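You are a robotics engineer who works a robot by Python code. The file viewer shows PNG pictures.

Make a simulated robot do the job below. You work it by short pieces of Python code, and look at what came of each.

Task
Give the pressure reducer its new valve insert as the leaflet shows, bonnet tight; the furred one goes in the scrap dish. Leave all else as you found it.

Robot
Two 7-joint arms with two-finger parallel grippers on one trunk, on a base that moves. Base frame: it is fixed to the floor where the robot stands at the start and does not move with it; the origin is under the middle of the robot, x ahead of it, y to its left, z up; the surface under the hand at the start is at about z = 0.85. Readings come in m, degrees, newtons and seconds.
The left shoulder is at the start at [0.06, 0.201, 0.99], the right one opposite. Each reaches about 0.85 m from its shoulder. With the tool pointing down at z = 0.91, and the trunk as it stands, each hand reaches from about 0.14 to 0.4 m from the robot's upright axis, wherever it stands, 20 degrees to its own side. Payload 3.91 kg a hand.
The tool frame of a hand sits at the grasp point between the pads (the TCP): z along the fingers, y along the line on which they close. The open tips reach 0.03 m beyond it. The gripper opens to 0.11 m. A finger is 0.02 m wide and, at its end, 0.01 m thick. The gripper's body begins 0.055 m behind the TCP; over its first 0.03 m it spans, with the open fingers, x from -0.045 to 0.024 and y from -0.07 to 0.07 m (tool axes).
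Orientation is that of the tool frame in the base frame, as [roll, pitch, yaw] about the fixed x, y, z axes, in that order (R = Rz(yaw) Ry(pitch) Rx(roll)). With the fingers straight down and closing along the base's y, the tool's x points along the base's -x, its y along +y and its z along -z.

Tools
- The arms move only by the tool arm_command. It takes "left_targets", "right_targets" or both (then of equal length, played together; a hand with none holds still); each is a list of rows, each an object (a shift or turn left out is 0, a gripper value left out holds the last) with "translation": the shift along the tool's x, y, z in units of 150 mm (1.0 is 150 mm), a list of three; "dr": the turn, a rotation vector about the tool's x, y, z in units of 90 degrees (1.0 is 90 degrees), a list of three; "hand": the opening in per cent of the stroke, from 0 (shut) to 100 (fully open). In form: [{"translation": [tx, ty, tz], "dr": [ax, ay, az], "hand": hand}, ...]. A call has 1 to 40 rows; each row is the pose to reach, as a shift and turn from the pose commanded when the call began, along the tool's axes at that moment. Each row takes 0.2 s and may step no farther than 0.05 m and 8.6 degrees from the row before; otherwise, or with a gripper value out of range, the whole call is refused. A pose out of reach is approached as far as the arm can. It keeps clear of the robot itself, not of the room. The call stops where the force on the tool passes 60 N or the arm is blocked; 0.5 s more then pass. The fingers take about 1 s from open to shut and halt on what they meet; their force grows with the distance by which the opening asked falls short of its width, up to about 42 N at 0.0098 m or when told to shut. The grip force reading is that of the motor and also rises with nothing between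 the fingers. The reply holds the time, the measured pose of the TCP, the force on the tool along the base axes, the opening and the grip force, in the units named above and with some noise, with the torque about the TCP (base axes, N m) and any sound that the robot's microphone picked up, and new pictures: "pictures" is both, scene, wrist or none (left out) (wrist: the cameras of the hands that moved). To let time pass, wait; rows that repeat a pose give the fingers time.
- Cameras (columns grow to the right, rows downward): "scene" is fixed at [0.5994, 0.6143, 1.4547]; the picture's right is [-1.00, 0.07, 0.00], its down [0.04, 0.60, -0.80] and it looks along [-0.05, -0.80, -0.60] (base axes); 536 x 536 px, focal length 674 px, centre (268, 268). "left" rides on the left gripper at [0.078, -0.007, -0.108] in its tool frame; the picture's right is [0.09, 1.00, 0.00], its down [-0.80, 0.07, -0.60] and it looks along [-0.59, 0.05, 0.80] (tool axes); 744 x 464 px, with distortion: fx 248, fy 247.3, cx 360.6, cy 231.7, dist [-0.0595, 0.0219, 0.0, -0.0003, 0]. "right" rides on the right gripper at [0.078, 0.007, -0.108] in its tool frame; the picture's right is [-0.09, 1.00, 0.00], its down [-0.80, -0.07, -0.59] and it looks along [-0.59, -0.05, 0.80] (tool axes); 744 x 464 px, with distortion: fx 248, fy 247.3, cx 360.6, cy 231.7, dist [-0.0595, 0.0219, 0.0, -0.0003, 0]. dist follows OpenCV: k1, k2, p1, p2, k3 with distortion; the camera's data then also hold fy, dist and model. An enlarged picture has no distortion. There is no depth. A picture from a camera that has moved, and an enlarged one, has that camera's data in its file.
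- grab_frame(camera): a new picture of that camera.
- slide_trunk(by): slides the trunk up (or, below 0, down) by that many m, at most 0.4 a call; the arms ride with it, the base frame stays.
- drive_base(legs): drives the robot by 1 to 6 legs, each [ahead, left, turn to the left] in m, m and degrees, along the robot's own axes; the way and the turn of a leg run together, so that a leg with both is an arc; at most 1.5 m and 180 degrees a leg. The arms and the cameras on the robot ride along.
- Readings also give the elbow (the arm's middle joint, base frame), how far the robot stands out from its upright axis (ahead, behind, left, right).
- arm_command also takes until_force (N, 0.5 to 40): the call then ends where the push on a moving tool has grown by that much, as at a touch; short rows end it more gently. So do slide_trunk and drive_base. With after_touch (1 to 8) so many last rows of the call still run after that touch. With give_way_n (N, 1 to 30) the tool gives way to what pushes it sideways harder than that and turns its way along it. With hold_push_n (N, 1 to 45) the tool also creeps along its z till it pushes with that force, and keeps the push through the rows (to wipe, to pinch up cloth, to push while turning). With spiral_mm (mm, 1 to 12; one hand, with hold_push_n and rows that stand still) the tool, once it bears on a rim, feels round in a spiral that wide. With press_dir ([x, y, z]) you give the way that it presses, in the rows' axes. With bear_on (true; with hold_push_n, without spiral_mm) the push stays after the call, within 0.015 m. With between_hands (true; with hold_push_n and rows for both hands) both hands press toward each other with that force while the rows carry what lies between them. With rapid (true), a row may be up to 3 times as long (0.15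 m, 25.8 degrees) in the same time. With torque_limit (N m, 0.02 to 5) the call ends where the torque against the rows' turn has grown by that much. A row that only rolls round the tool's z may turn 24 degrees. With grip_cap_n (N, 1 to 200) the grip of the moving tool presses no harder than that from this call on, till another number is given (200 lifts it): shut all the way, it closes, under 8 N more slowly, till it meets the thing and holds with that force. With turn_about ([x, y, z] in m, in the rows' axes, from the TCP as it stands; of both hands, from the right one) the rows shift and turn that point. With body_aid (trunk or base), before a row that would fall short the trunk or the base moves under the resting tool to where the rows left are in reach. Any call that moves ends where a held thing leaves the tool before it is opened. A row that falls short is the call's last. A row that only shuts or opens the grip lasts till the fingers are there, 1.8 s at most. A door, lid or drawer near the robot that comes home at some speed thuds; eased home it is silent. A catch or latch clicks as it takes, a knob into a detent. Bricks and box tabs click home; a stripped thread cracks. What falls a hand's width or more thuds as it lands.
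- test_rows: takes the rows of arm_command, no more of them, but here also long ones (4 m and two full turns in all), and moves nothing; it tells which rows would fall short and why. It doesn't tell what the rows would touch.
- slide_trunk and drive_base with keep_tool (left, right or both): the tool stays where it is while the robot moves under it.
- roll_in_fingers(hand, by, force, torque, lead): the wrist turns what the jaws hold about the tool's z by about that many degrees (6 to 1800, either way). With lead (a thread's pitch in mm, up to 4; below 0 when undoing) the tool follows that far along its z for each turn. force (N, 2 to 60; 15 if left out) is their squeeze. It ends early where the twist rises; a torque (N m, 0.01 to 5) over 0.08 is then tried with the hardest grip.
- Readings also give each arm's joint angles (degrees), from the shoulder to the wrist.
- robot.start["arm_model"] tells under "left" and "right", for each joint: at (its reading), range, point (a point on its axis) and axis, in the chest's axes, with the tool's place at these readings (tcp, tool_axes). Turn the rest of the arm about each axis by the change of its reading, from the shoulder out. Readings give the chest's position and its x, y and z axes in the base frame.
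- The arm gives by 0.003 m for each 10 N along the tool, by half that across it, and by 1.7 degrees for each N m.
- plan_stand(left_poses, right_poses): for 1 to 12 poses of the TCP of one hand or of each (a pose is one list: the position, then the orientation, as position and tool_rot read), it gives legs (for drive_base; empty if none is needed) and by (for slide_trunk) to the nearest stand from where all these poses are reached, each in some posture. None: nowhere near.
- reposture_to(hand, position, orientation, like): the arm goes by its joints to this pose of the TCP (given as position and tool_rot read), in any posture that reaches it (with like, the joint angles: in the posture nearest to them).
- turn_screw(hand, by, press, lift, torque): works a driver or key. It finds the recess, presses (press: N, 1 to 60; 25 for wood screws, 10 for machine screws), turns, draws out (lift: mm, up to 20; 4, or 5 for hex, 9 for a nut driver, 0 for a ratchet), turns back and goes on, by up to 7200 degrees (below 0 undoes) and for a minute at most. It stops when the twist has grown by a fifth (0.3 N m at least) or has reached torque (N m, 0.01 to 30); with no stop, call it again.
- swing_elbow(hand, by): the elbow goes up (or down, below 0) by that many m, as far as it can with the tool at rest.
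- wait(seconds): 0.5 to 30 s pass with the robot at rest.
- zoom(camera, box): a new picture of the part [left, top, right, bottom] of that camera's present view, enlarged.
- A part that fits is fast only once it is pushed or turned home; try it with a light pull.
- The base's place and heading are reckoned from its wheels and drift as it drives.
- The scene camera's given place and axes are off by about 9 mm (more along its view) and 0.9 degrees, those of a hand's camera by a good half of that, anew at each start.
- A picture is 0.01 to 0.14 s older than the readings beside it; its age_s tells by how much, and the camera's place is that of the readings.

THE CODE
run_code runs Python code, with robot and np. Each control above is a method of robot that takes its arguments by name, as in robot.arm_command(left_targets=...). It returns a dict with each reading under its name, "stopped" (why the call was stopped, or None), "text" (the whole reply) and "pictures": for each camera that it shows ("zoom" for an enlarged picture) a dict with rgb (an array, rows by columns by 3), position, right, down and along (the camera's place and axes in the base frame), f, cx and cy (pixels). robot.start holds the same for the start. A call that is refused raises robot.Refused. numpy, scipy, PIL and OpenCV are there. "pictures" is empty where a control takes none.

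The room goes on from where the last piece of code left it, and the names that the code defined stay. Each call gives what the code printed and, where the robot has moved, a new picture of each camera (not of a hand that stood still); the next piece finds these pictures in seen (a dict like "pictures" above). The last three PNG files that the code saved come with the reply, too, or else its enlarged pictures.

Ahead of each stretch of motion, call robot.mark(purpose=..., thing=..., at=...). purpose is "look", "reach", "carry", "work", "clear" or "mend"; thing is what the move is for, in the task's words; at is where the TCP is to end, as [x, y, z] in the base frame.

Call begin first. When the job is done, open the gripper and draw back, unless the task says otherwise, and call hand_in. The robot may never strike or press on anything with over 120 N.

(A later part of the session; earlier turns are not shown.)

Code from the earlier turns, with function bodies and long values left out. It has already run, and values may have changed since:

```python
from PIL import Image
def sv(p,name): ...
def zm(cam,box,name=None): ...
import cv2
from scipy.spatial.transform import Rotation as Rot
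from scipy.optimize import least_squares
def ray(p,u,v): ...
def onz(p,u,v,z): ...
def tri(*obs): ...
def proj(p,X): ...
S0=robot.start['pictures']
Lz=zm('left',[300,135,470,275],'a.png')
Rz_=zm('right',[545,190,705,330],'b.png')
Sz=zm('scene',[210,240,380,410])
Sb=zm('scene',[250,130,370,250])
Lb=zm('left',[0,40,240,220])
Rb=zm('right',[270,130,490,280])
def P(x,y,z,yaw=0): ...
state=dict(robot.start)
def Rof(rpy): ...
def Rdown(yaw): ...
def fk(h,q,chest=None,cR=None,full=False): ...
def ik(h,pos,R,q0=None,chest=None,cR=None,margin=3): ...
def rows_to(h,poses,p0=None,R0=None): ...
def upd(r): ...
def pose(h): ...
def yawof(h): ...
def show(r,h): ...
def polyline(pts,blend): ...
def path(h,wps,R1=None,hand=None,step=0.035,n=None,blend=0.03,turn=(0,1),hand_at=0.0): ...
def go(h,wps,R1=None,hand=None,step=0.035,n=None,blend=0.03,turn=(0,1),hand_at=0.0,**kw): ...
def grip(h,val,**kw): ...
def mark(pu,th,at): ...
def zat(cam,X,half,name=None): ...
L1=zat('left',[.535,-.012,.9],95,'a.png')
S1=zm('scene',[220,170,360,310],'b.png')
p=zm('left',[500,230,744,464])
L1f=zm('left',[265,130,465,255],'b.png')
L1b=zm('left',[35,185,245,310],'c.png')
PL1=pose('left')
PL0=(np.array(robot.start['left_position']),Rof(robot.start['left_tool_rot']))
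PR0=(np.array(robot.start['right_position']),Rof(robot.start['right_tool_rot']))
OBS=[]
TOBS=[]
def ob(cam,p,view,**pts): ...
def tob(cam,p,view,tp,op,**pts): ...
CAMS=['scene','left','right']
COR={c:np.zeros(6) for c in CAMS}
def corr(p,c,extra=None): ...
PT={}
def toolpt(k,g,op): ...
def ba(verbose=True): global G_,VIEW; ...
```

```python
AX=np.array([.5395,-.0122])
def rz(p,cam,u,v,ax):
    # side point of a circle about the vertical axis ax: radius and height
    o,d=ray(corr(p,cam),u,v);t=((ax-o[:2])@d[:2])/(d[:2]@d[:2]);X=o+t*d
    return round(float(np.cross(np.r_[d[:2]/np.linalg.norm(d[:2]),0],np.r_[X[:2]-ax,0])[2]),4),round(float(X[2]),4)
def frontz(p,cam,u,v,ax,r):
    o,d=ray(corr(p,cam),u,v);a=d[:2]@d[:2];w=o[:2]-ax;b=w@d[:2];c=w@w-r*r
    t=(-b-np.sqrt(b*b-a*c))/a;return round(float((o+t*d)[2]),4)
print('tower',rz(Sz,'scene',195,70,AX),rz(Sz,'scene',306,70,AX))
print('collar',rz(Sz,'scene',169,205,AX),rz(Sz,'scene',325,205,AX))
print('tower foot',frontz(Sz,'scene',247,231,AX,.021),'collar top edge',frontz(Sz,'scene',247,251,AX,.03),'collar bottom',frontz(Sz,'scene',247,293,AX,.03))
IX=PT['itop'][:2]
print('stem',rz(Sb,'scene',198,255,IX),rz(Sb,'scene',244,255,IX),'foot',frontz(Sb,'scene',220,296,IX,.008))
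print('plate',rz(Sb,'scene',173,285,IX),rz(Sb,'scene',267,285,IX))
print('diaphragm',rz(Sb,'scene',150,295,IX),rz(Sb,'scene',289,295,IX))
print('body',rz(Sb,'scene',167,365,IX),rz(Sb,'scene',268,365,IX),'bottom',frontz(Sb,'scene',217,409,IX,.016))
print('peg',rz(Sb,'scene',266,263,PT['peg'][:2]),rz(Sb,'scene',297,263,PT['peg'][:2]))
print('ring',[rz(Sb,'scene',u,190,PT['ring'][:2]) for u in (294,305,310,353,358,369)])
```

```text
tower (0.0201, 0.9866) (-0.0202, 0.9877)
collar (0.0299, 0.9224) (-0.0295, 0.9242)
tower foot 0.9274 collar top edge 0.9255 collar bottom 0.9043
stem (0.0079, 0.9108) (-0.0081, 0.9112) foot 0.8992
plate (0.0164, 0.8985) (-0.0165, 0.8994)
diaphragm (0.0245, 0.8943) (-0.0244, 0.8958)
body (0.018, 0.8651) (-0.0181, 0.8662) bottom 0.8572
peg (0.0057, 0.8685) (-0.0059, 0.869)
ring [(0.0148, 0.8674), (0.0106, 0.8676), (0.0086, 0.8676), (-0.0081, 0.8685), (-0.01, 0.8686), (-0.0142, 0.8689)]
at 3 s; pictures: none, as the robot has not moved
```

```python
mark('reach','bonnet',[*AX,.962])
r=go('left',[(*AX,1.02),(*AX,.962)],Rdown(-45),hand=55,step=0.03)
r=grip('left',0)
print(r['text'])
L2=zat('left',[*AX,.92],110,'a.png');PL2=pose('left')
S2=zm('scene',[230,235,350,355],'b.png')
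```

```text
t 3.8 stopped None | left [0.5392, -0.0127, 0.9617] [-180.0, 0.2, 135.3] F [0.6, 0.1, -0.6] T [0.0, -0.01, 0.0] open 0.06 grip 0.0 q [-27.7, 49.6, 1.7, 64.0, -19.2, 76.7, -9.7]
t 4.8 stopped None | left [0.5403, -0.0113, 0.9601] [-180.0, 0.3, 135.3] F [0.0, -0.6, -0.2] T [-0.05, 0.0, 0.0] open 0.0404 grip 42.2 q [-27.6, 49.7, 1.7, 63.9, -19.2, 76.9, -9.8]
t: 4.8
left_position: [0.5403, -0.0113, 0.9601]
left_tool_rot: [-180.0, 0.3, 135.3]
left_ft_force: [0.0, -0.6, -0.2]
left_mean force: [0.05, -0.36, 0.33]
left_wrist_torque: [-0.05, 0.0, 0.0]
left_opening: 0.0404
left_grip_force: 42.2
left_joint angles: [-27.6, 49.7, 1.7, 63.9, -19.2, 76.9, -9.8]
left_elbow: [0.2888, 0.165, 1.2387]
right_position: [0.2855, -0.4265, 1.0969]
right_tool_rot: [179.9, 0.0, -180.0]
right_ft_force: [0.3, -0.5, 0.1]
right_mean force: [0.08, 0.0, 0.07]
right_wrist_torque: [0.0, -0.01, -0.02]
right_opening: 0.1099
right_grip_force: 0.1
right_joint angles: [27.8, -10.7, 2.3, 93.6, -17.6, 88.3, -26.3]
right_elbow: [0.0056, -0.2873, 1.3127]
left joints allow a turn about the tool's z of: [180.0, -220.0]
trunk travel left (down, up): [-0.434, 0.156]
robot x, y, heading: [0.0017, 0.0002, 0.1]
stands out: [0.597, 0.287, 0.295, 0.497]
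chest position: [0.001, -0.0021, 0.99]
chest axes: [[1.0, 0.0, -0.0016], [0.0, 1.0, 0.001], [0.0016, -0.001, 1.0]]
at 5 s; pictures: scene, left, a.png, b.png
```

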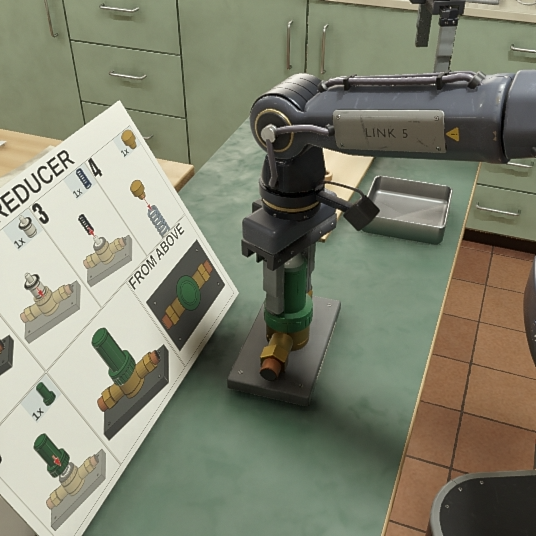

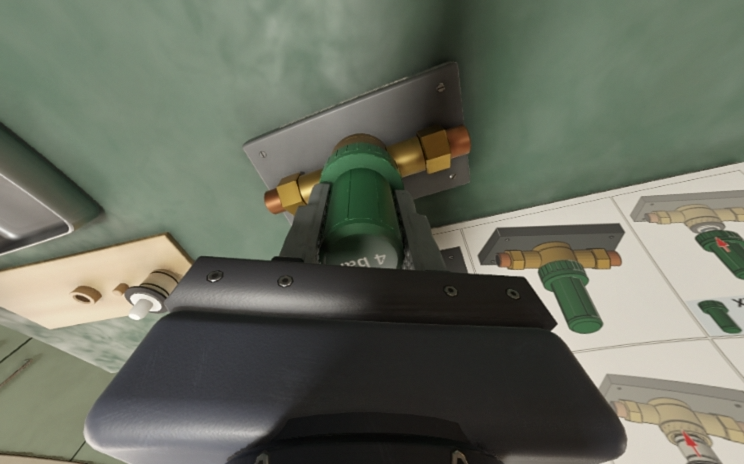

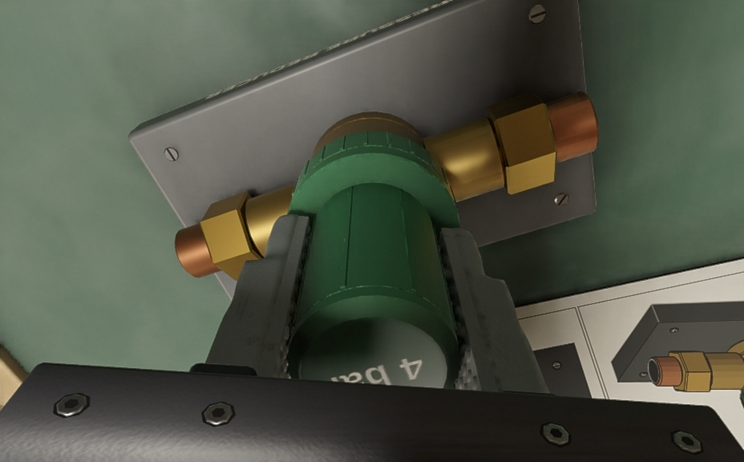

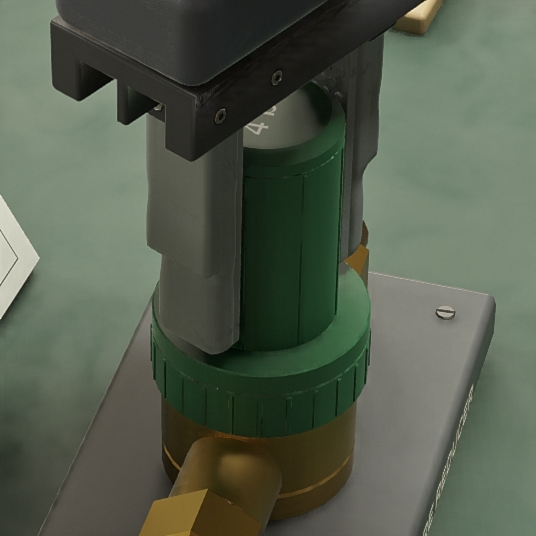

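```python
ob('left',L2,'L2',s1=(171.5,154.5),s3=(537,14),s2=(561,200))
def roll(h,deg,lead=0.0,step=15,first=None,**kw):
    a=[];x=0
    for s in (first or []):
        if x+s<abs(deg): x+=s;a.append(x)
    n=int(np.ceil((abs(deg)-x)/step));a+=list(np.linspace(x,abs(deg),n+1)[1:])
    sg=np.sign(deg)
    rows=[{'dr':[0,0,float(sg*k/90)],'translation':[0,0,float(sg*k/360*lead/150)]} for k in a]
    r=upd(robot.arm_command(**{h+'_targets':rows},**kw));show(r,h);return r
Sref=zm('scene',[255,290,325,360])
mark('work','bonnet',[*AX,.961])
r=roll('left',-120,lead=0,step=18,first=[3,5,8,12],torque_limit=3.0)
print(r['text'][:600])
L3=zat('left',[*AX,.92],110,'a.png');PL3=pose('left')
S3=zm('scene',[255,290,325,360])
Image.fromarray(np.hstack([Sref['rgb'],S3['rgb']]).astype(np.uint8)).save('b.png')
```

```text
t 7.2 stopped None | left [0.54, -0.0111, 0.9631] [179.9, 0.2, -104.8] F [0.3, -1.9, 2.2] T [0.26, -0.01, -0.01] open 0.0404 grip 42.0 q [-40.6, 51.9, -24.1, 63.5, 0.3, 75.5, 99.0]
t: 7.2
left_position: [0.54, -0.0111, 0.9631]
left_tool_rot: [179.9, 0.2, -104.8]
left_ft_force: [0.3, -1.9, 2.2]
left_wrist_torque: [0.26, -0.01, -0.01]
left_opening: 0.0404
left_grip_force: 42.0
left_joint angles: [-40.6, 51.9, -24.1, 63.5, 0.3, 75.5, 99.0]
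left_elbow: [0.2598, 0.1086, 1.2445]
right_position: [0.2854, -0.4266, 1.0969]
right_tool_rot: [179.9, 0.0, -180.0]
right_ft_force: [-0.8, 0.3, -0.3]
right_wrist_torque: [-0.03, -0.01, 0.02]
right_opening: 0.1099
right_grip_force: 0.0
right_joint angles: [27.7, -10.7, 2.3, 93.6, -17.6, 88.3, -26.2]
right_elbow: [0.0056, -0.2873, 1.3127]
l
at 7 s; pictures: scene, left, a.png, b.png
```

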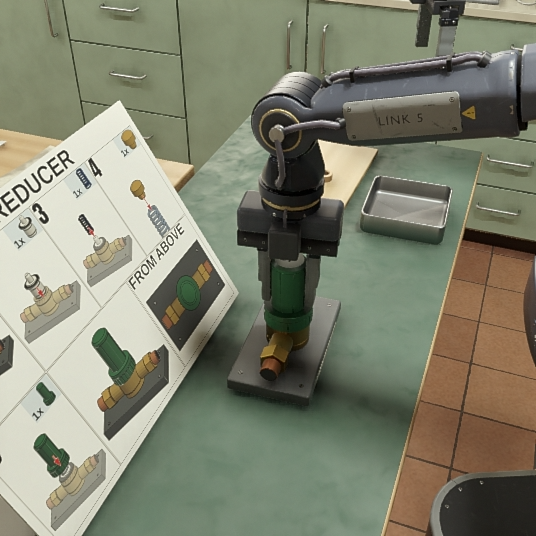

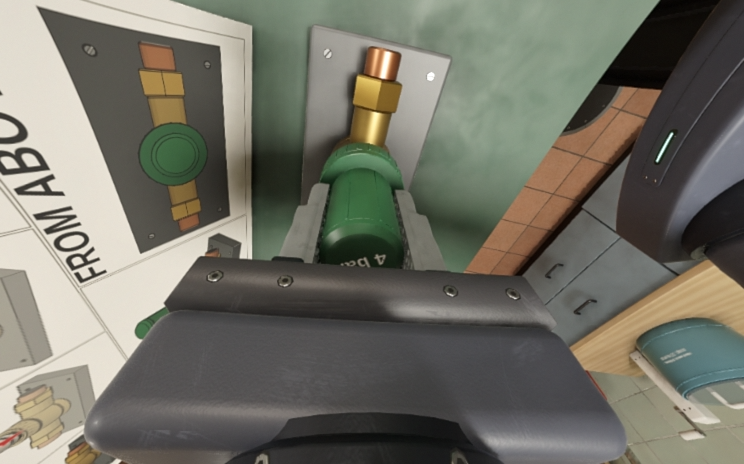

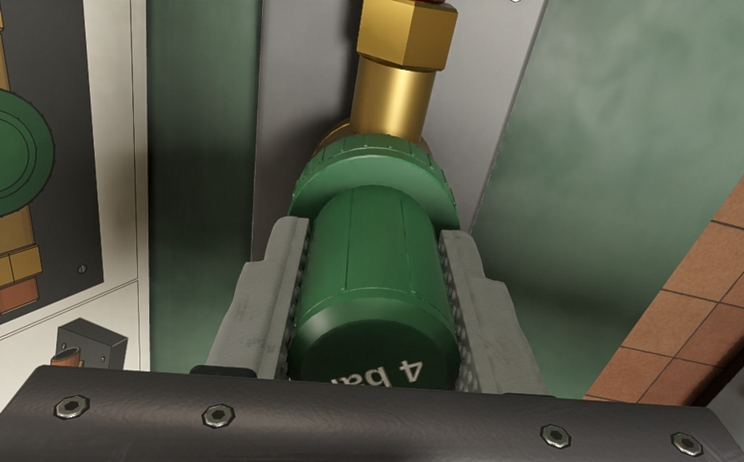

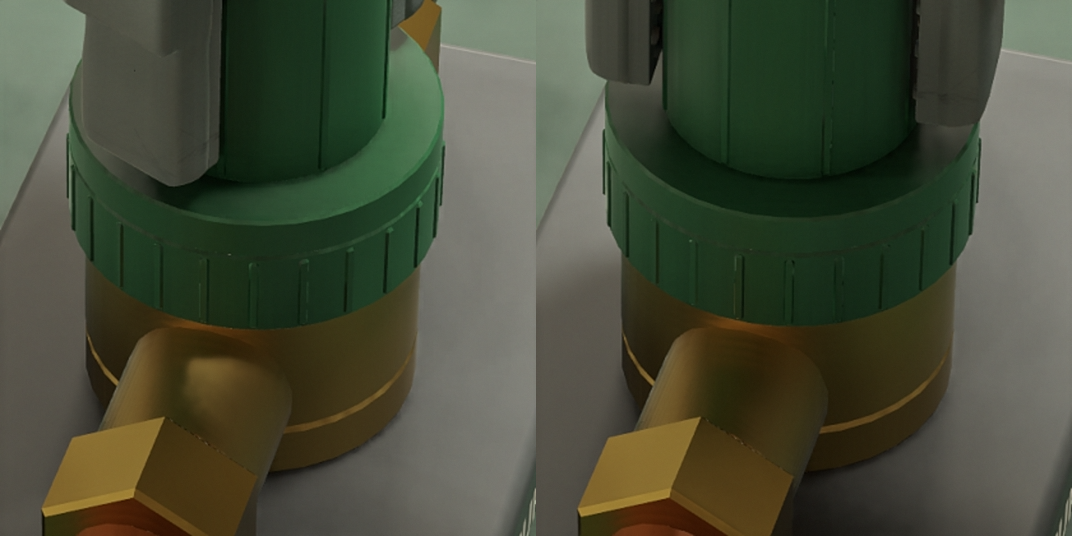

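```python
def shift(a,b,box,rng=15):
    x0,y0,x1,y1=box
    fa=lambda p:(lambda i:(i[...,1]-i[...,0])/(i.sum(2)+30))(np.asarray(p['rgb']).astype(np.float32))
    A=fa(a)[y0:y1,x0:x1];B=fa(b)[y0-rng:y1+rng,x0:x1]
    m=cv2.matchTemplate(B,A,cv2.TM_CCOEFF_NORMED)[:,0];k=m.argmax()
    return k-rng+0.5*(m[k-1]-m[k+1])/(m[k-1]-2*m[k]+m[k+1]),m[k]
pc=corr(S3,'scene');ppm=(proj(pc,[AX[0],AX[1]+.03,.905])-proj(pc,[AX[0],AX[1]+.03,.904]))[0,1]
for box in [(260,290,400,345),(100,270,160,335)]:
    s=shift(Sref,S3,box);print(s,s[0]/ppm*3)
L3b=zm('left',[180,0,480,187],'a.png')
r=upd(robot.grab_frame(camera='left'));print(r['text'])
```

```text
(np.float64(-3.1091123670339584), np.float32(0.9941287)) 1.965739895304086
(np.float64(-3.0605869628489017), np.float32(0.9963775)) 1.935059652301701
taken
at 7 s; pictures: a.png
```

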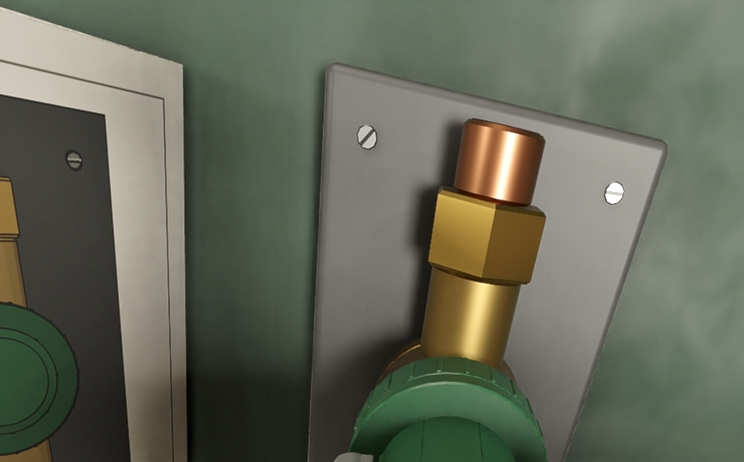

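```python
ob('left',L3b,'L3',s4=(367,137),s1=(614,193),lc=(183,64,2),lf=(164,98),ls=(73.5,159.5))
mark('work','bonnet',[*AX,.968])
r=upd(robot.roll_in_fingers(hand='left',by=-1440,force=30,lead=-2))
print(r['text'])
L4=zat('left',[*AX,.92],110,'a.png');PL4=pose('left')
S4=zm('scene',[255,290,325,360])
Image.fromarray(np.hstack([Sref['rgb'],S4['rgb']]).astype(np.uint8)).save('b.png')
```

```text
t: 60.3
left_position: [0.5409, -0.0113, 0.9742]
left_tool_rot: [179.8, 0.0, -23.6]
left_ft_force: [0.0, -0.5, -0.6]
left_wrist_torque: [0.02, -0.04, -0.03]
left_opening: 0.0406
left_grip_force: 28.1
left_joint angles: [-48.5, 55.5, -41.9, 62.2, 15.0, 78.3, 171.9]
left_elbow: [0.2453, 0.07, 1.2417]
right_position: [0.2855, -0.4265, 1.0969]
right_tool_rot: [179.9, 0.0, -180.0]
right_ft_force: [-0.5, -0.2, 0.2]
right_wrist_torque: [0.01, 0.02, 0.0]
right_opening: 0.1099
right_grip_force: 0.0
right_joint angles: [27.8, -10.7, 2.3, 93.7, -17.6, 88.2, -26.3]
right_elbow: [0.0059, -0.2849, 1.313]
trunk travel left (down, up): [-0.435, 0.155]
robot x, y, heading: [0.0017, 0.0002, 0.1]
stands out: [0.641, 0.287, 0.298, 0.497]
chest position: [0.001, -0.0022, 0.9904]
chest axes: [[1.0, 0.0, -0.0015], [0.0, 1.0, 0.0011], [0.0015, -0.0011, 1.0]]
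fingers rolled: -1340.0
strokes: 8
stopped: it has come off its thread and is still held
at 60 s; pictures: scene, left, a.png, b.png
```

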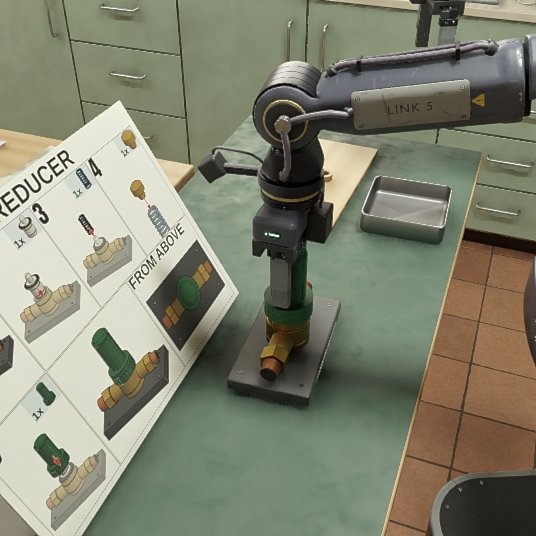

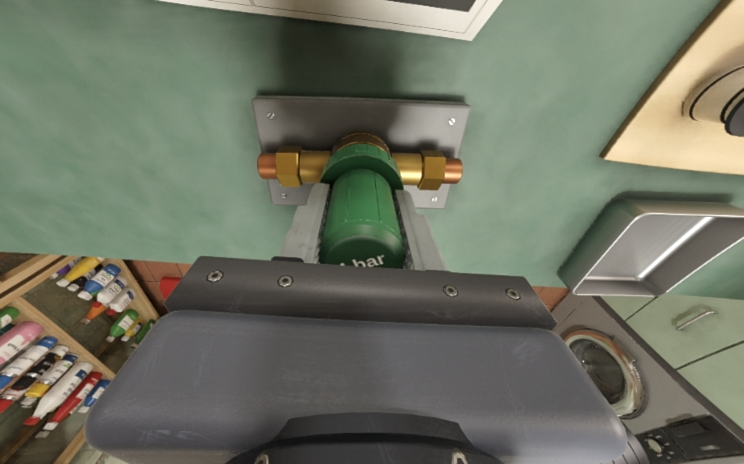

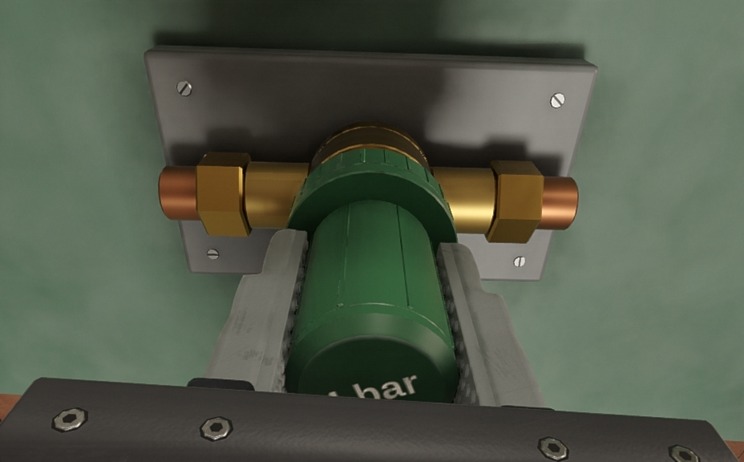

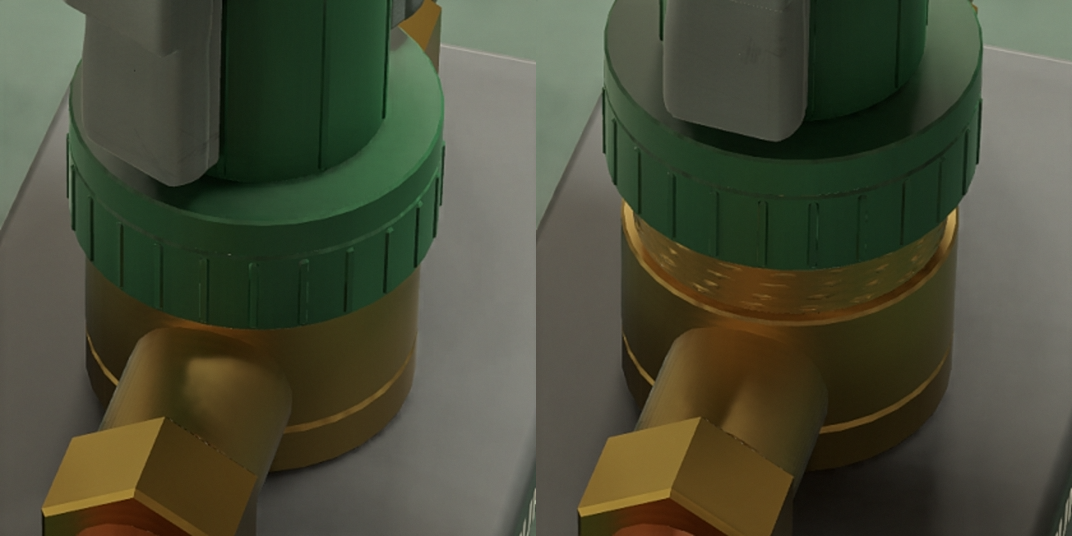

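```python
ob('left',L4,'L4',s2=(184.5,88.5),s4=(557.5,100.5),s3=(213,254.5),s1=(519,261.5))
OFF=pose('left');print('rise at off',shift(Sref,S4,(260,300,400,340),70)[0]/ppm)
mark('carry','bonnet',[.38,.20,1.08])
p0=OFF[0]
r=go('left',[(p0[0]-.0004,p0[1],1.078)],Rdown(144),step=0.014,turn=(0.1,1))
S5=zm('scene',[235,225,345,335],'a.png')
L5=zat('left',[*AX,.93],80,'b.png');PL5=pose('left')
```

```text
rise at off 12.377001349023221
t 62.8 stopped None | left [0.5416, -0.0119, 1.0773] [180.0, 0.1, -35.7] F [0.5, 0.4, -0.9] T [-0.01, 0.02, 0.0] open 0.0404 grip 41.1 q [-46.6, 52.8, -40.0, 45.1, 11.8, 96.2, 162.8]
at 63 s; pictures: scene, left, a.png, b.png
```

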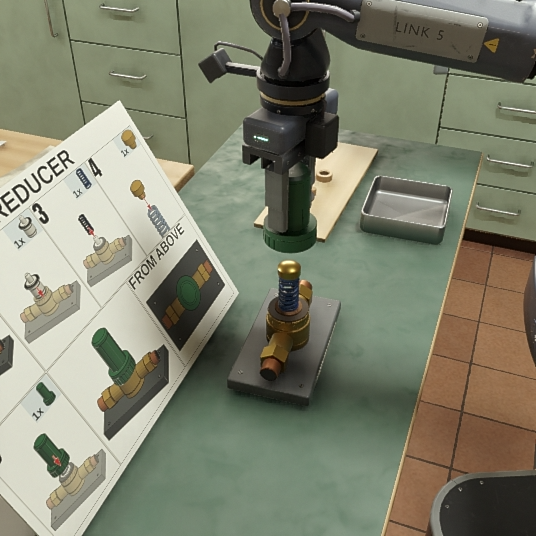

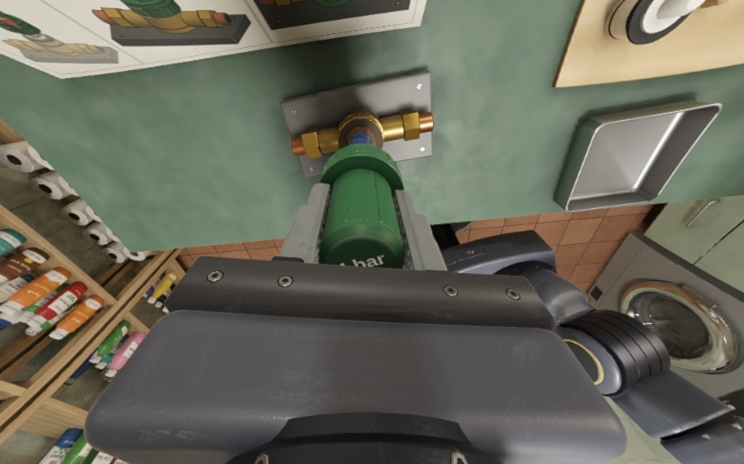

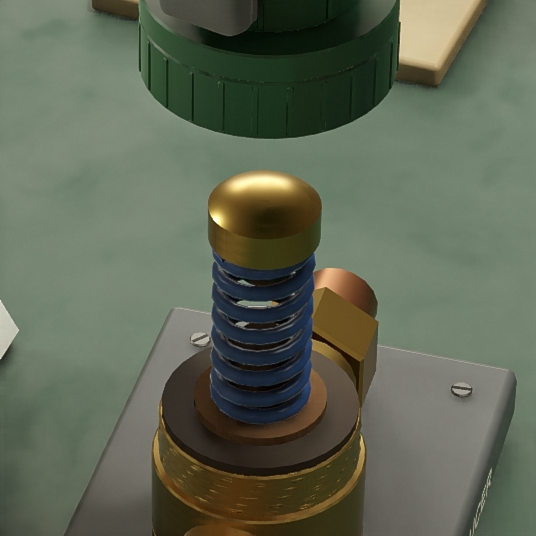

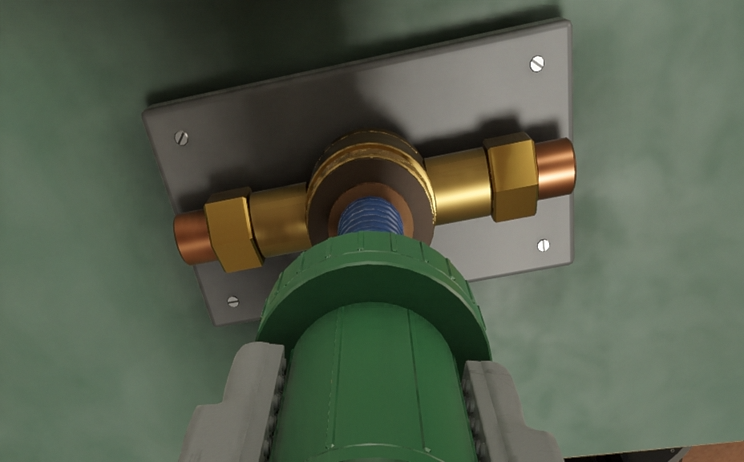

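```python
ob('left',L5,'L5',s2=(181.5,138),s4=(537,64),s3=(233,301.5),s1=(543.5,245))
ob('scene',S5,'S',s4=(200,339),s1=(462,389.5))
ba()
AX=np.mean([PT[k] for k in('s1','s2','s3','s4')],0)[:2]
print('seat',rz(S5,'scene',208,205,AX),rz(S5,'scene',322,205,AX),'top edge',frontz(S5,'scene',265,239,AX,.013),'bottom edge',frontz(S5,'scene',265,270,AX,.013))
print('spring',rz(S5,'scene',211,330,AX),rz(S5,'scene',313,330,AX),'bottom',frontz(S5,'scene',261,425,AX,.012))
print('diaphragm',rz(S5,'scene',162,400,AX),rz(S5,'scene',360,400,AX))
Sspr=zm('scene',[250,255,330,335],'a.png')
L5d=zm('left',[510,0,744,225],'b.png')
```

```text
cost 38.14151419311391 243 112
{'scene': array([ 0.0032, -0.0063,  0.013 , -0.0093, -0.0121, -0.0058]), 'left': array([-0.0029,  0.001 , -0.0049,  0.0003,  0.0107, -0.0012]), 'right': array([-0.0024,  0.0035,  0.0105, -0.0033,  0.0023,  0.0033])} [ 0.0092  0.0301  0.0235 -0.0644  0.0446  0.0244  0.0005]
btop [ 0.5395 -0.0122  0.9903] [0.0005 0.0007 0.0014]
c1 [ 0.4655 -0.2391  0.8545] [0.0009 0.0012 0.0016]
c2 [ 0.5725 -0.2898  0.8545] [0.0011 0.0016 0.0016]
c3 [ 0.4373 -0.5775  0.8545] [0.0014 0.0017 0.0016]
c4 [ 0.3305 -0.5275  0.8545] [0.0013 0.0015 0.0016]
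itop [ 0.4999 -0.3043  0.9172] [0.0007 0.0009 0.0014]
lc [ 0.5989 -0.1199  0.8544] [0.0006 0.0006 0.0016]
lf [ 0.6056 -0.113   0.8606] [0.0005 0.0005 0.0014]
ls [ 0.6257 -0.1024  0.8858] [0.0007 0.0005 0.0016]
peg [ 0.4704 -0.3677  0.87  ] [0.0008 0.0006 0.0013]
ring [ 0.4446 -0.4224  0.8675] [0.0009 0.0007 0.0014]
s1 [ 0.4798 -0.0698  0.8699] [0.0003 0.0003 0.0012]
s2 [0.5998 0.0454 0.8701] [0.0004 0.0004 0.0012]
s3 [0.5303 0.0706 0.87  ] [0.0003 0.0004 0.0012]
s4 [ 0.5492 -0.0947  0.8699] [0.0003 0.0004 0.0012]
res ('L1', 'fpm') [2.0685 1.3119]
res ('L1', 'fmm') [1.5386 1.5943]
res ('L0', 'fmp') [-1.4767 -1.9146]
centre [ 0.5398 -0.0122  0.87  ]
seat (0.0132, 0.9793) (-0.0137, 0.98) top edge 0.9794 bottom edge 0.9702
spring (0.0122, 0.9409) (-0.0126, 0.9416) bottom 0.9209
diaphragm (0.0242, 0.9187) (-0.0247, 0.9202)
at 63 s; pictures: a.png, b.png
```

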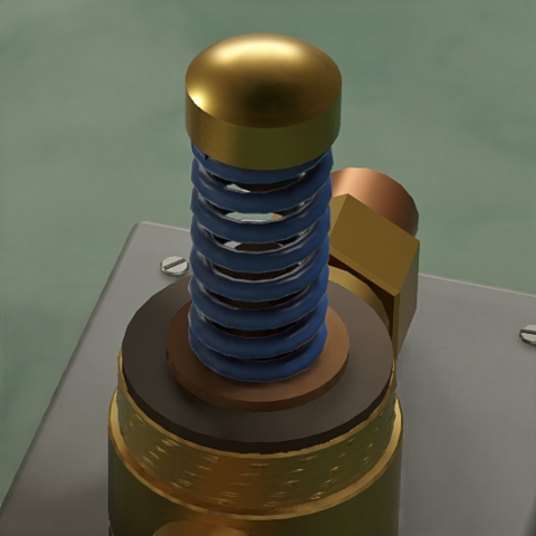

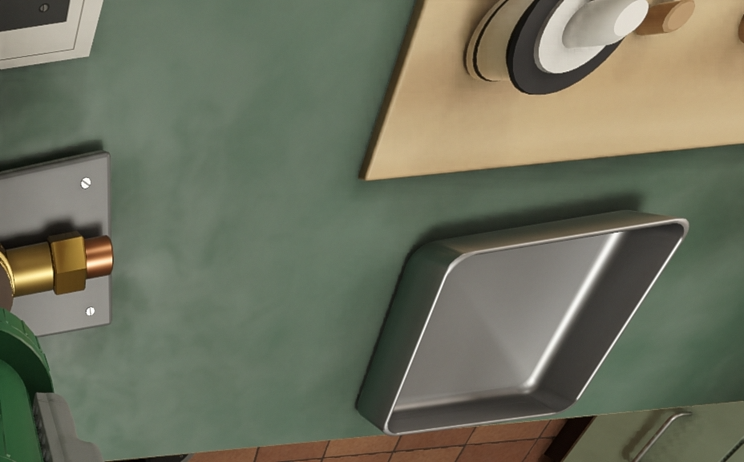

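```python
ob('left',L5d,'L5',itop=(631,16,1.5),peg=(679,15.5,1.5),c1=(365,180,3))
mark('carry','bonnet',[.38,.21,1.07])
r=go('left',[(.38,.21,1.07)],Rdown(144),step=0.04)
mark('reach','spring seat',[*AX,1.001])
r=go('right',[(*AX,1.035)],Rdown(30),hand=42,step=0.047)
R1=zat('right',[*AX,.92],85,'a.png');PR1=pose('right')
S6=zm('scene',[235,205,345,315],'b.png')
```

```text
t 65.4 stopped None | left [0.3774, 0.2133, 1.0685] [180.0, 0.0, -36.2] F [-0.7, 0.1, -0.6] T [0.0, 0.02, 0.0] open 0.0404 grip 41.5 q [-63.6, 6.4, -52.8, 98.4, -14.7, 81.9, 157.3]
t 69.5 stopped None | right [0.5392, -0.0122, 1.0334] [-179.6, 0.0, -150.3] F [-0.6, -0.2, -0.4] T [-0.01, 0.01, -0.01] open 0.0461 grip 0.0 q [-16.3, 47.5, 27.2, 57.4, -35.8, 92.1, 10.8]
at 69 s; pictures: scene, right, left, a.png, b.png
```

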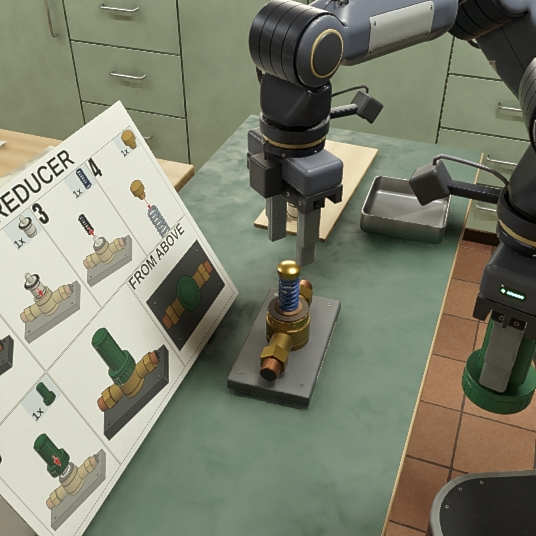

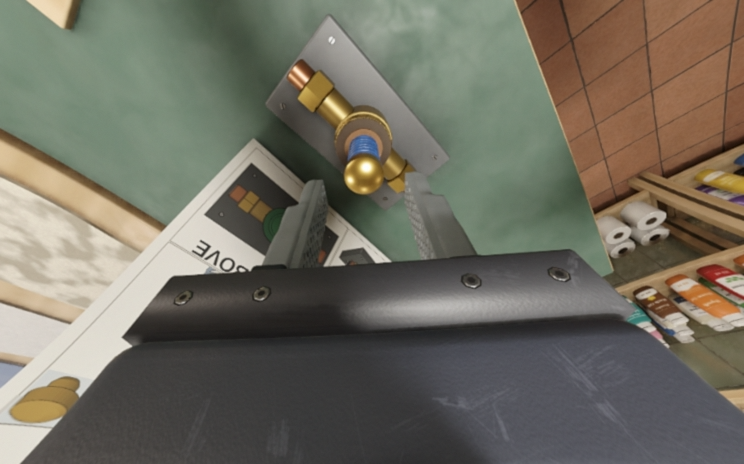

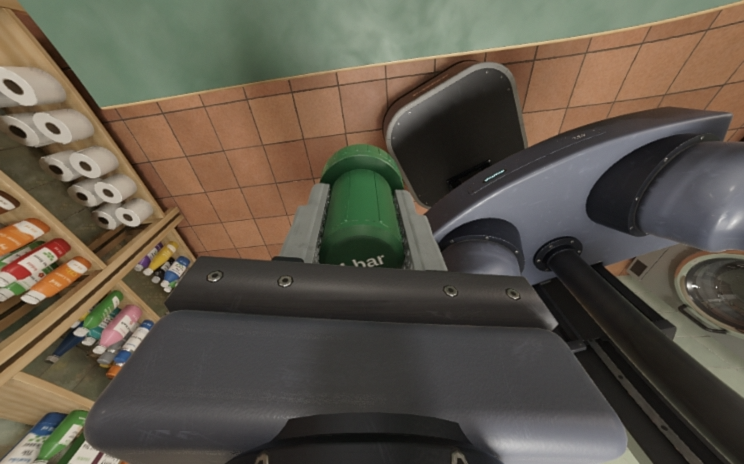

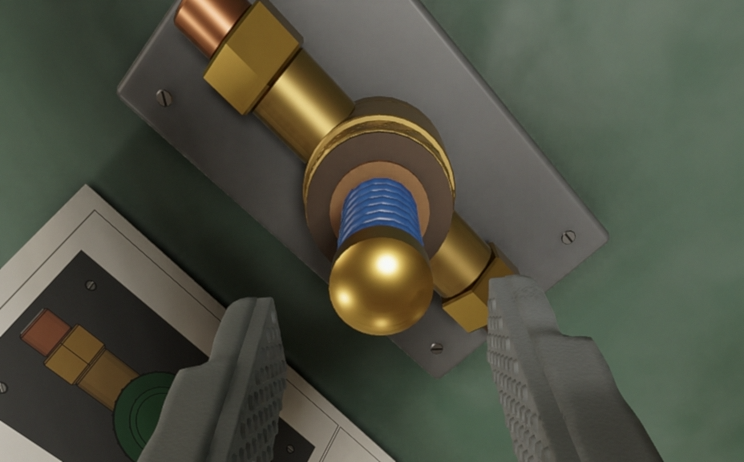

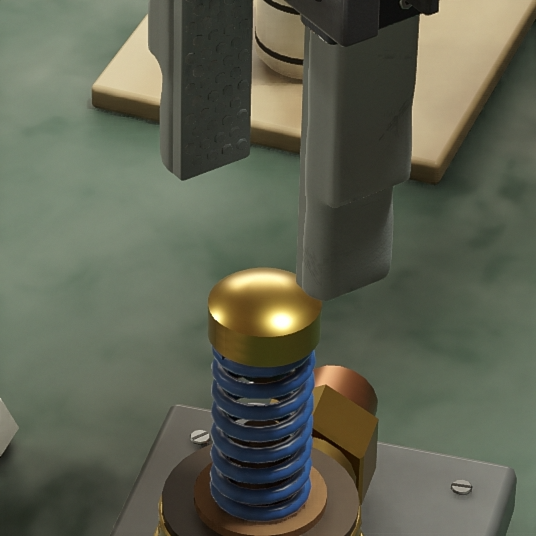

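```python
ob('right',R1,'R1',s4=(164.5,98),s3=(568,237),s2=(436.5,348),lc=(85,183,2),lf=(95,210),ls=(90.5,285.5))
tob('right',R1,'R1',PR1,.0461,fpm=(273,297,3),fmm=(287,378,3),fpp=(489,279,3),fmp=(487,360,3))
tob('scene',S6,'S',PR1,.0461,fmm=(182,180,4),fpm=(250,157,4))
ba()
def circ(c,r,R=np.eye(3),n=60):
    t=np.linspace(0,2*np.pi,n,endpoint=False);return np.array(c)+(R@np.stack([r*np.cos(t),r*np.sin(t),0*t])).T
def over(p,cam,sets,name):
    im=np.asarray(p['rgb']).astype(np.uint8).copy();im=cv2.resize(im,None,fx=1.5,fy=1.5,interpolation=cv2.INTER_CUBIC);pc=corr(p,cam)
    cols=[(255,0,0),(0,255,255),(255,0,255),(255,255,0),(0,255,0),(255,128,0)]
    for i,s in enumerate(sets):
        for u,v in proj(pc,s): cv2.circle(im,(int(round(u*1.5)),int(round(v*1.5))),1,cols[i%6],-1)
    Image.fromarray(im).save(name)
def tips(h):
    p,R=pose(h);op=state[h+'_opening']
    return np.array([p+R@np.array([x,s*(op/2+.0005),.03]) for s in(-1,1) for x in np.linspace(-.009,.009,9)])
sets=[circ([*AX,.9795],.0135),circ([*AX,.970],.0135),circ([*AX,.9185],.0245),tips('right')]
over(R1,'right',sets,'a.png');over(S6,'scene',sets,'b.png')
```

```text
cost 56.87574785526479 279 118
{'scene': array([ 0.0038, -0.0049,  0.0124, -0.0077, -0.0132, -0.0071]), 'left': array([-0.0028,  0.0008, -0.0051, -0.0011,  0.01  , -0.0026]), 'right': array([-0.0023,  0.0032,  0.0103, -0.0071,  0.0008,  0.0015])} [ 0.0094  0.0301  0.0236 -0.0644  0.0448  0.0245  0.0005]
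btop [ 0.5397 -0.012   0.9903] [0.0005 0.0006 0.0014]
c1 [ 0.4659 -0.2393  0.8553] [0.0008 0.001  0.0015]
c2 [ 0.5731 -0.2897  0.8553] [0.0011 0.0016 0.0015]
c3 [ 0.4382 -0.5781  0.8553] [0.0013 0.0017 0.0015]
c4 [ 0.3313 -0.528   0.8552] [0.0012 0.0015 0.0015]
itop [ 0.5006 -0.3052  0.9172] [0.0006 0.0008 0.0012]
lc [ 0.5992 -0.1198  0.8547] [0.0006 0.0006 0.0015]
lf [ 0.6059 -0.1128  0.8609] [0.0005 0.0004 0.0013]
ls [ 0.626  -0.1023  0.8861] [0.0007 0.0004 0.0015]
peg [ 0.471  -0.3681  0.8707] [0.0007 0.0006 0.0012]
ring [ 0.4453 -0.4228  0.8682] [0.0008 0.0007 0.0013]
s1 [ 0.4801 -0.0699  0.87  ] [0.0003 0.0003 0.0012]
s2 [0.5999 0.0456 0.8701] [0.0004 0.0004 0.0012]
s3 [0.5304 0.0707 0.87  ] [0.0003 0.0004 0.0012]
s4 [ 0.5494 -0.0946  0.8701] [0.0003 0.0003 0.0012]
res ('L1', 'fpm') [2.1768 0.8959]
res ('L1', 'fmm') [1.6623 1.8432]
res ('L1', 'fmp') [1.6544 1.4763]
res ('L0', 'fpm') [-1.3672 -1.5713]
res ('L0', 'fmp') [-1.5411 -1.5102]
res ('R1', 'fpm') [-1.3878  1.86  ]
res ('R1', 'fpp') [-1.7117  1.8649]
centre [ 0.54   -0.0121  0.8701]
at 69 s; pictures: a.png, b.png
```

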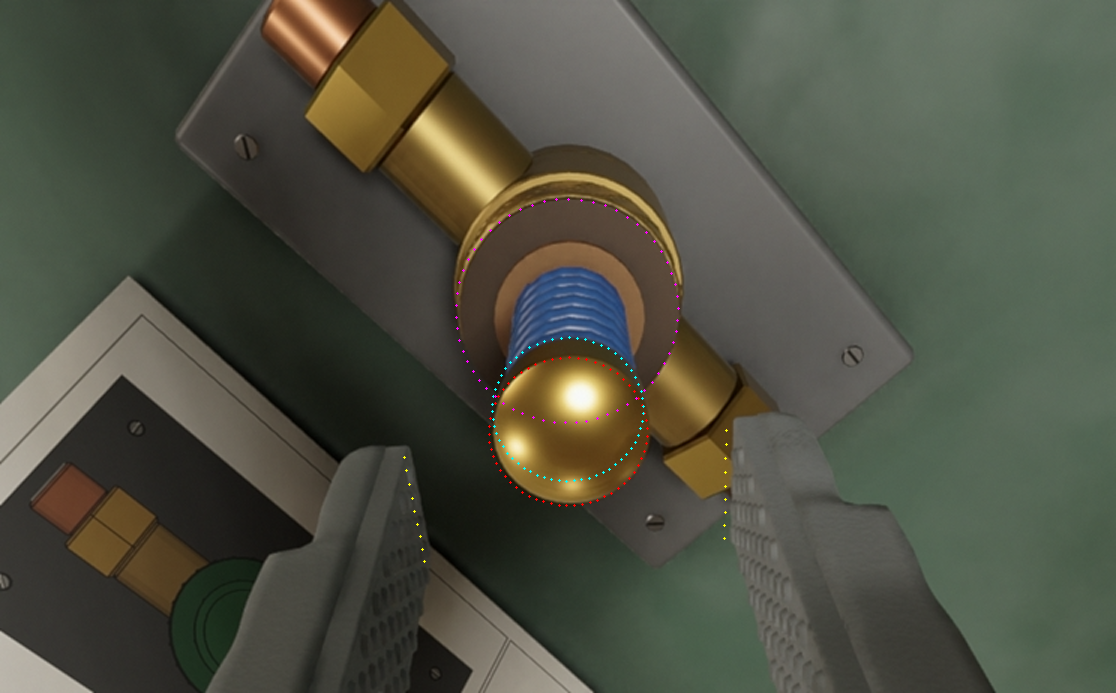

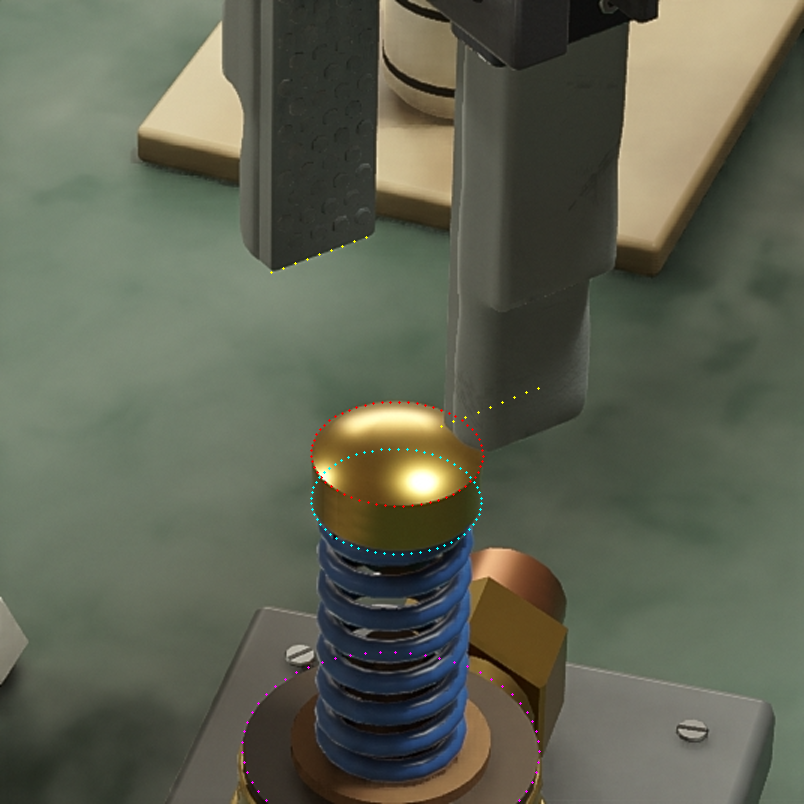

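```python
AX=np.array([.5398,-.0121])
mark('reach','spring seat',[*AX,1.0015])
r=go('right',[(*AX,1.0015)],Rdown(30),hand=34,step=0.02)
pre=pose('right')[0]
if np.linalg.norm(pre-np.r_[AX,1.0015])<0.0016:
    r=grip('right',0,grip_cap_n=15)
R2=zat('right',[*AX,.96],70,'a.png');PR2=pose('right')
S7=zm('scene',[245,235,335,325],'b.png')
```

```text
t 70.5 stopped None | right [0.5387, -0.0119, 1.0029] [179.5, -0.3, -149.8] F [0.1, -0.4, 0.1] T [0.0, -0.02, -0.02] open 0.037 grip 0.0 q [-14.6, 48.3, 26.8, 61.5, -35.6, 87.5, 11.2]
at 70 s; pictures: scene, right, a.png, b.png
```

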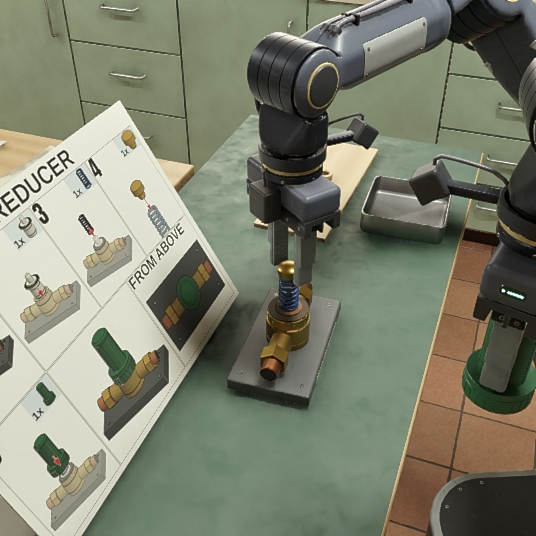

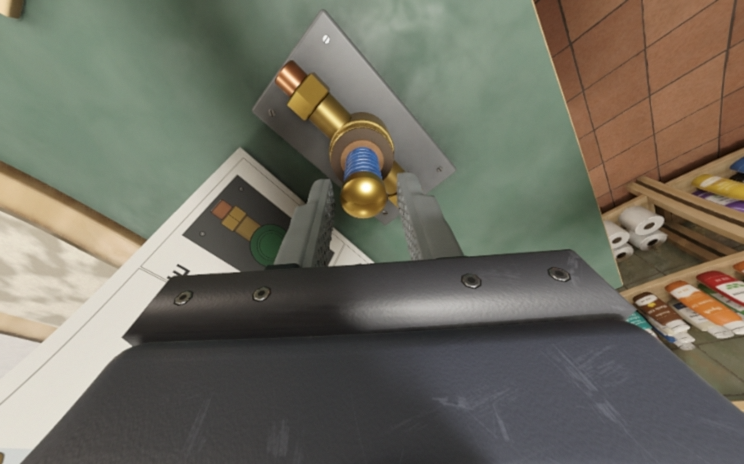

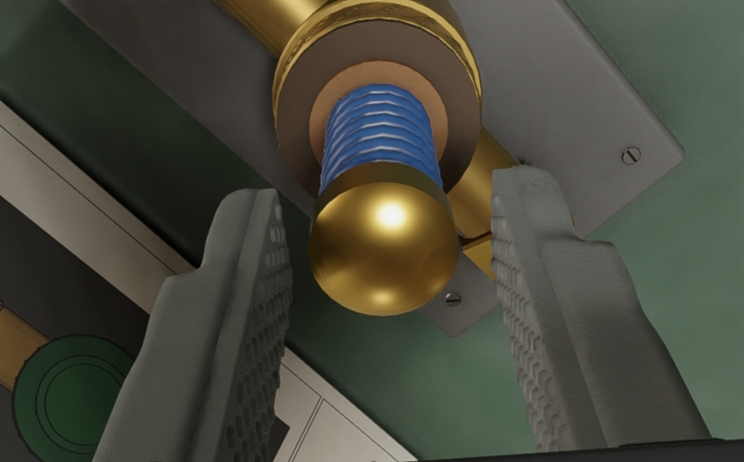

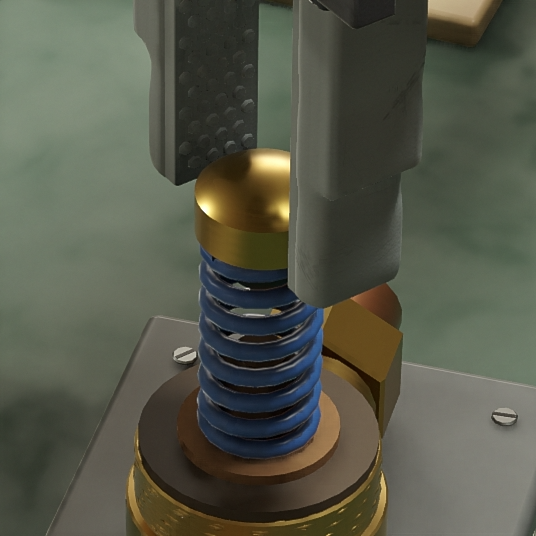

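```python
CMD={}
def cmd(h): return CMD.get(h) or pose(h)
def path(h,wps,R1=None,hand=None,step=0.035,n=None,blend=0.03,turn=(0,1),hand_at=0.0):
    p0,R0=cmd(h);R1=R0 if R1 is None else R1
    pl,s=polyline([p0]+list(wps),blend);L=s[-1]
    rv=Rot.from_matrix(R0.T@R1).as_rotvec();ang=np.degrees(np.linalg.norm(rv))
    if n is None: n=int(max(2,np.ceil(1.35*L/step),np.ceil(1.35*ang/8.0/(turn[1]-turn[0]))))
    rows=[]
    for k in range(1,n+1):
        t=k/n;f=0.35*t+0.65*(3*t*t-2*t**3)
        p=np.array([np.interp(f*L,s,pl[:,j]) for j in range(3)])
        g=np.clip((f-turn[0])/(turn[1]-turn[0]),0,1)
        row={'translation':[float(x) for x in R0.T@(p-p0)/0.15],'dr':[float(x) for x in rv*g/(np.pi/2)]}
        if hand is not None and f>=hand_at: row['hand']=float(hand)
        rows.append(row)
    return rows,np.array(wps[-1],float),R1
def run(h,rows,p1,R1,**kw):
    r=upd(robot.arm_command(**{h+'_targets':rows},**kw));show(r,h)
    pm,Rm=pose(h)
    if r['stopped'] or 'hold_push_n' in kw or 'give_way_n' in kw: CMD[h]=(pm,Rm)
    else:
        CMD[h]=(p1+0.4*(pm-p1),R1@Rot.from_rotvec(0.3*Rot.from_matrix(R1.T@Rm).as_rotvec()).as_matrix());print('   err mm',(pm-p1)*1000)
    for k in r:
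        if 'sound' in k or 'heard' in k: print('  ',k,r[k])
    return r
def go(h,wps,R1=None,hand=None,step=0.035,n=None,blend=0.03,turn=(0,1),hand_at=0.0,then=None,**kw):
    rows,p1,R1=path(h,wps,R1,hand,step,n,blend,turn,hand_at)
    if then is not None: rows.append(dict(rows[-1],hand=float(then)))
    return run(h,rows,p1,R1,**kw)
CMD['right']=(np.array([.5392,-.0120,1.0026]),Rof([179.6,-0.15,-149.8]))
r=go('right',[(*AX,1.0012)],Rdown(30),n=1,then=0,grip_cap_n=15)
R2=zat('right',[*AX,.96],70,'a.png');PR2=pose('right')
S7=zm('scene',[245,235,335,325],'b.png')
```

```text
t 72.4 stopped None | right [0.5384, -0.0122, 1.0018] [-179.9, 0.2, -149.8] F [0.2, 0.2, 0.5] T [-0.02, 0.01, -0.01] open 0.0254 grip 12.4 q [-14.6, 48.0, 26.6, 62.2, -36.0, 86.7, 11.4]
   err mm [-1.4 -0.1  0.6]
at 72 s; pictures: scene, right, a.png, b.png
```

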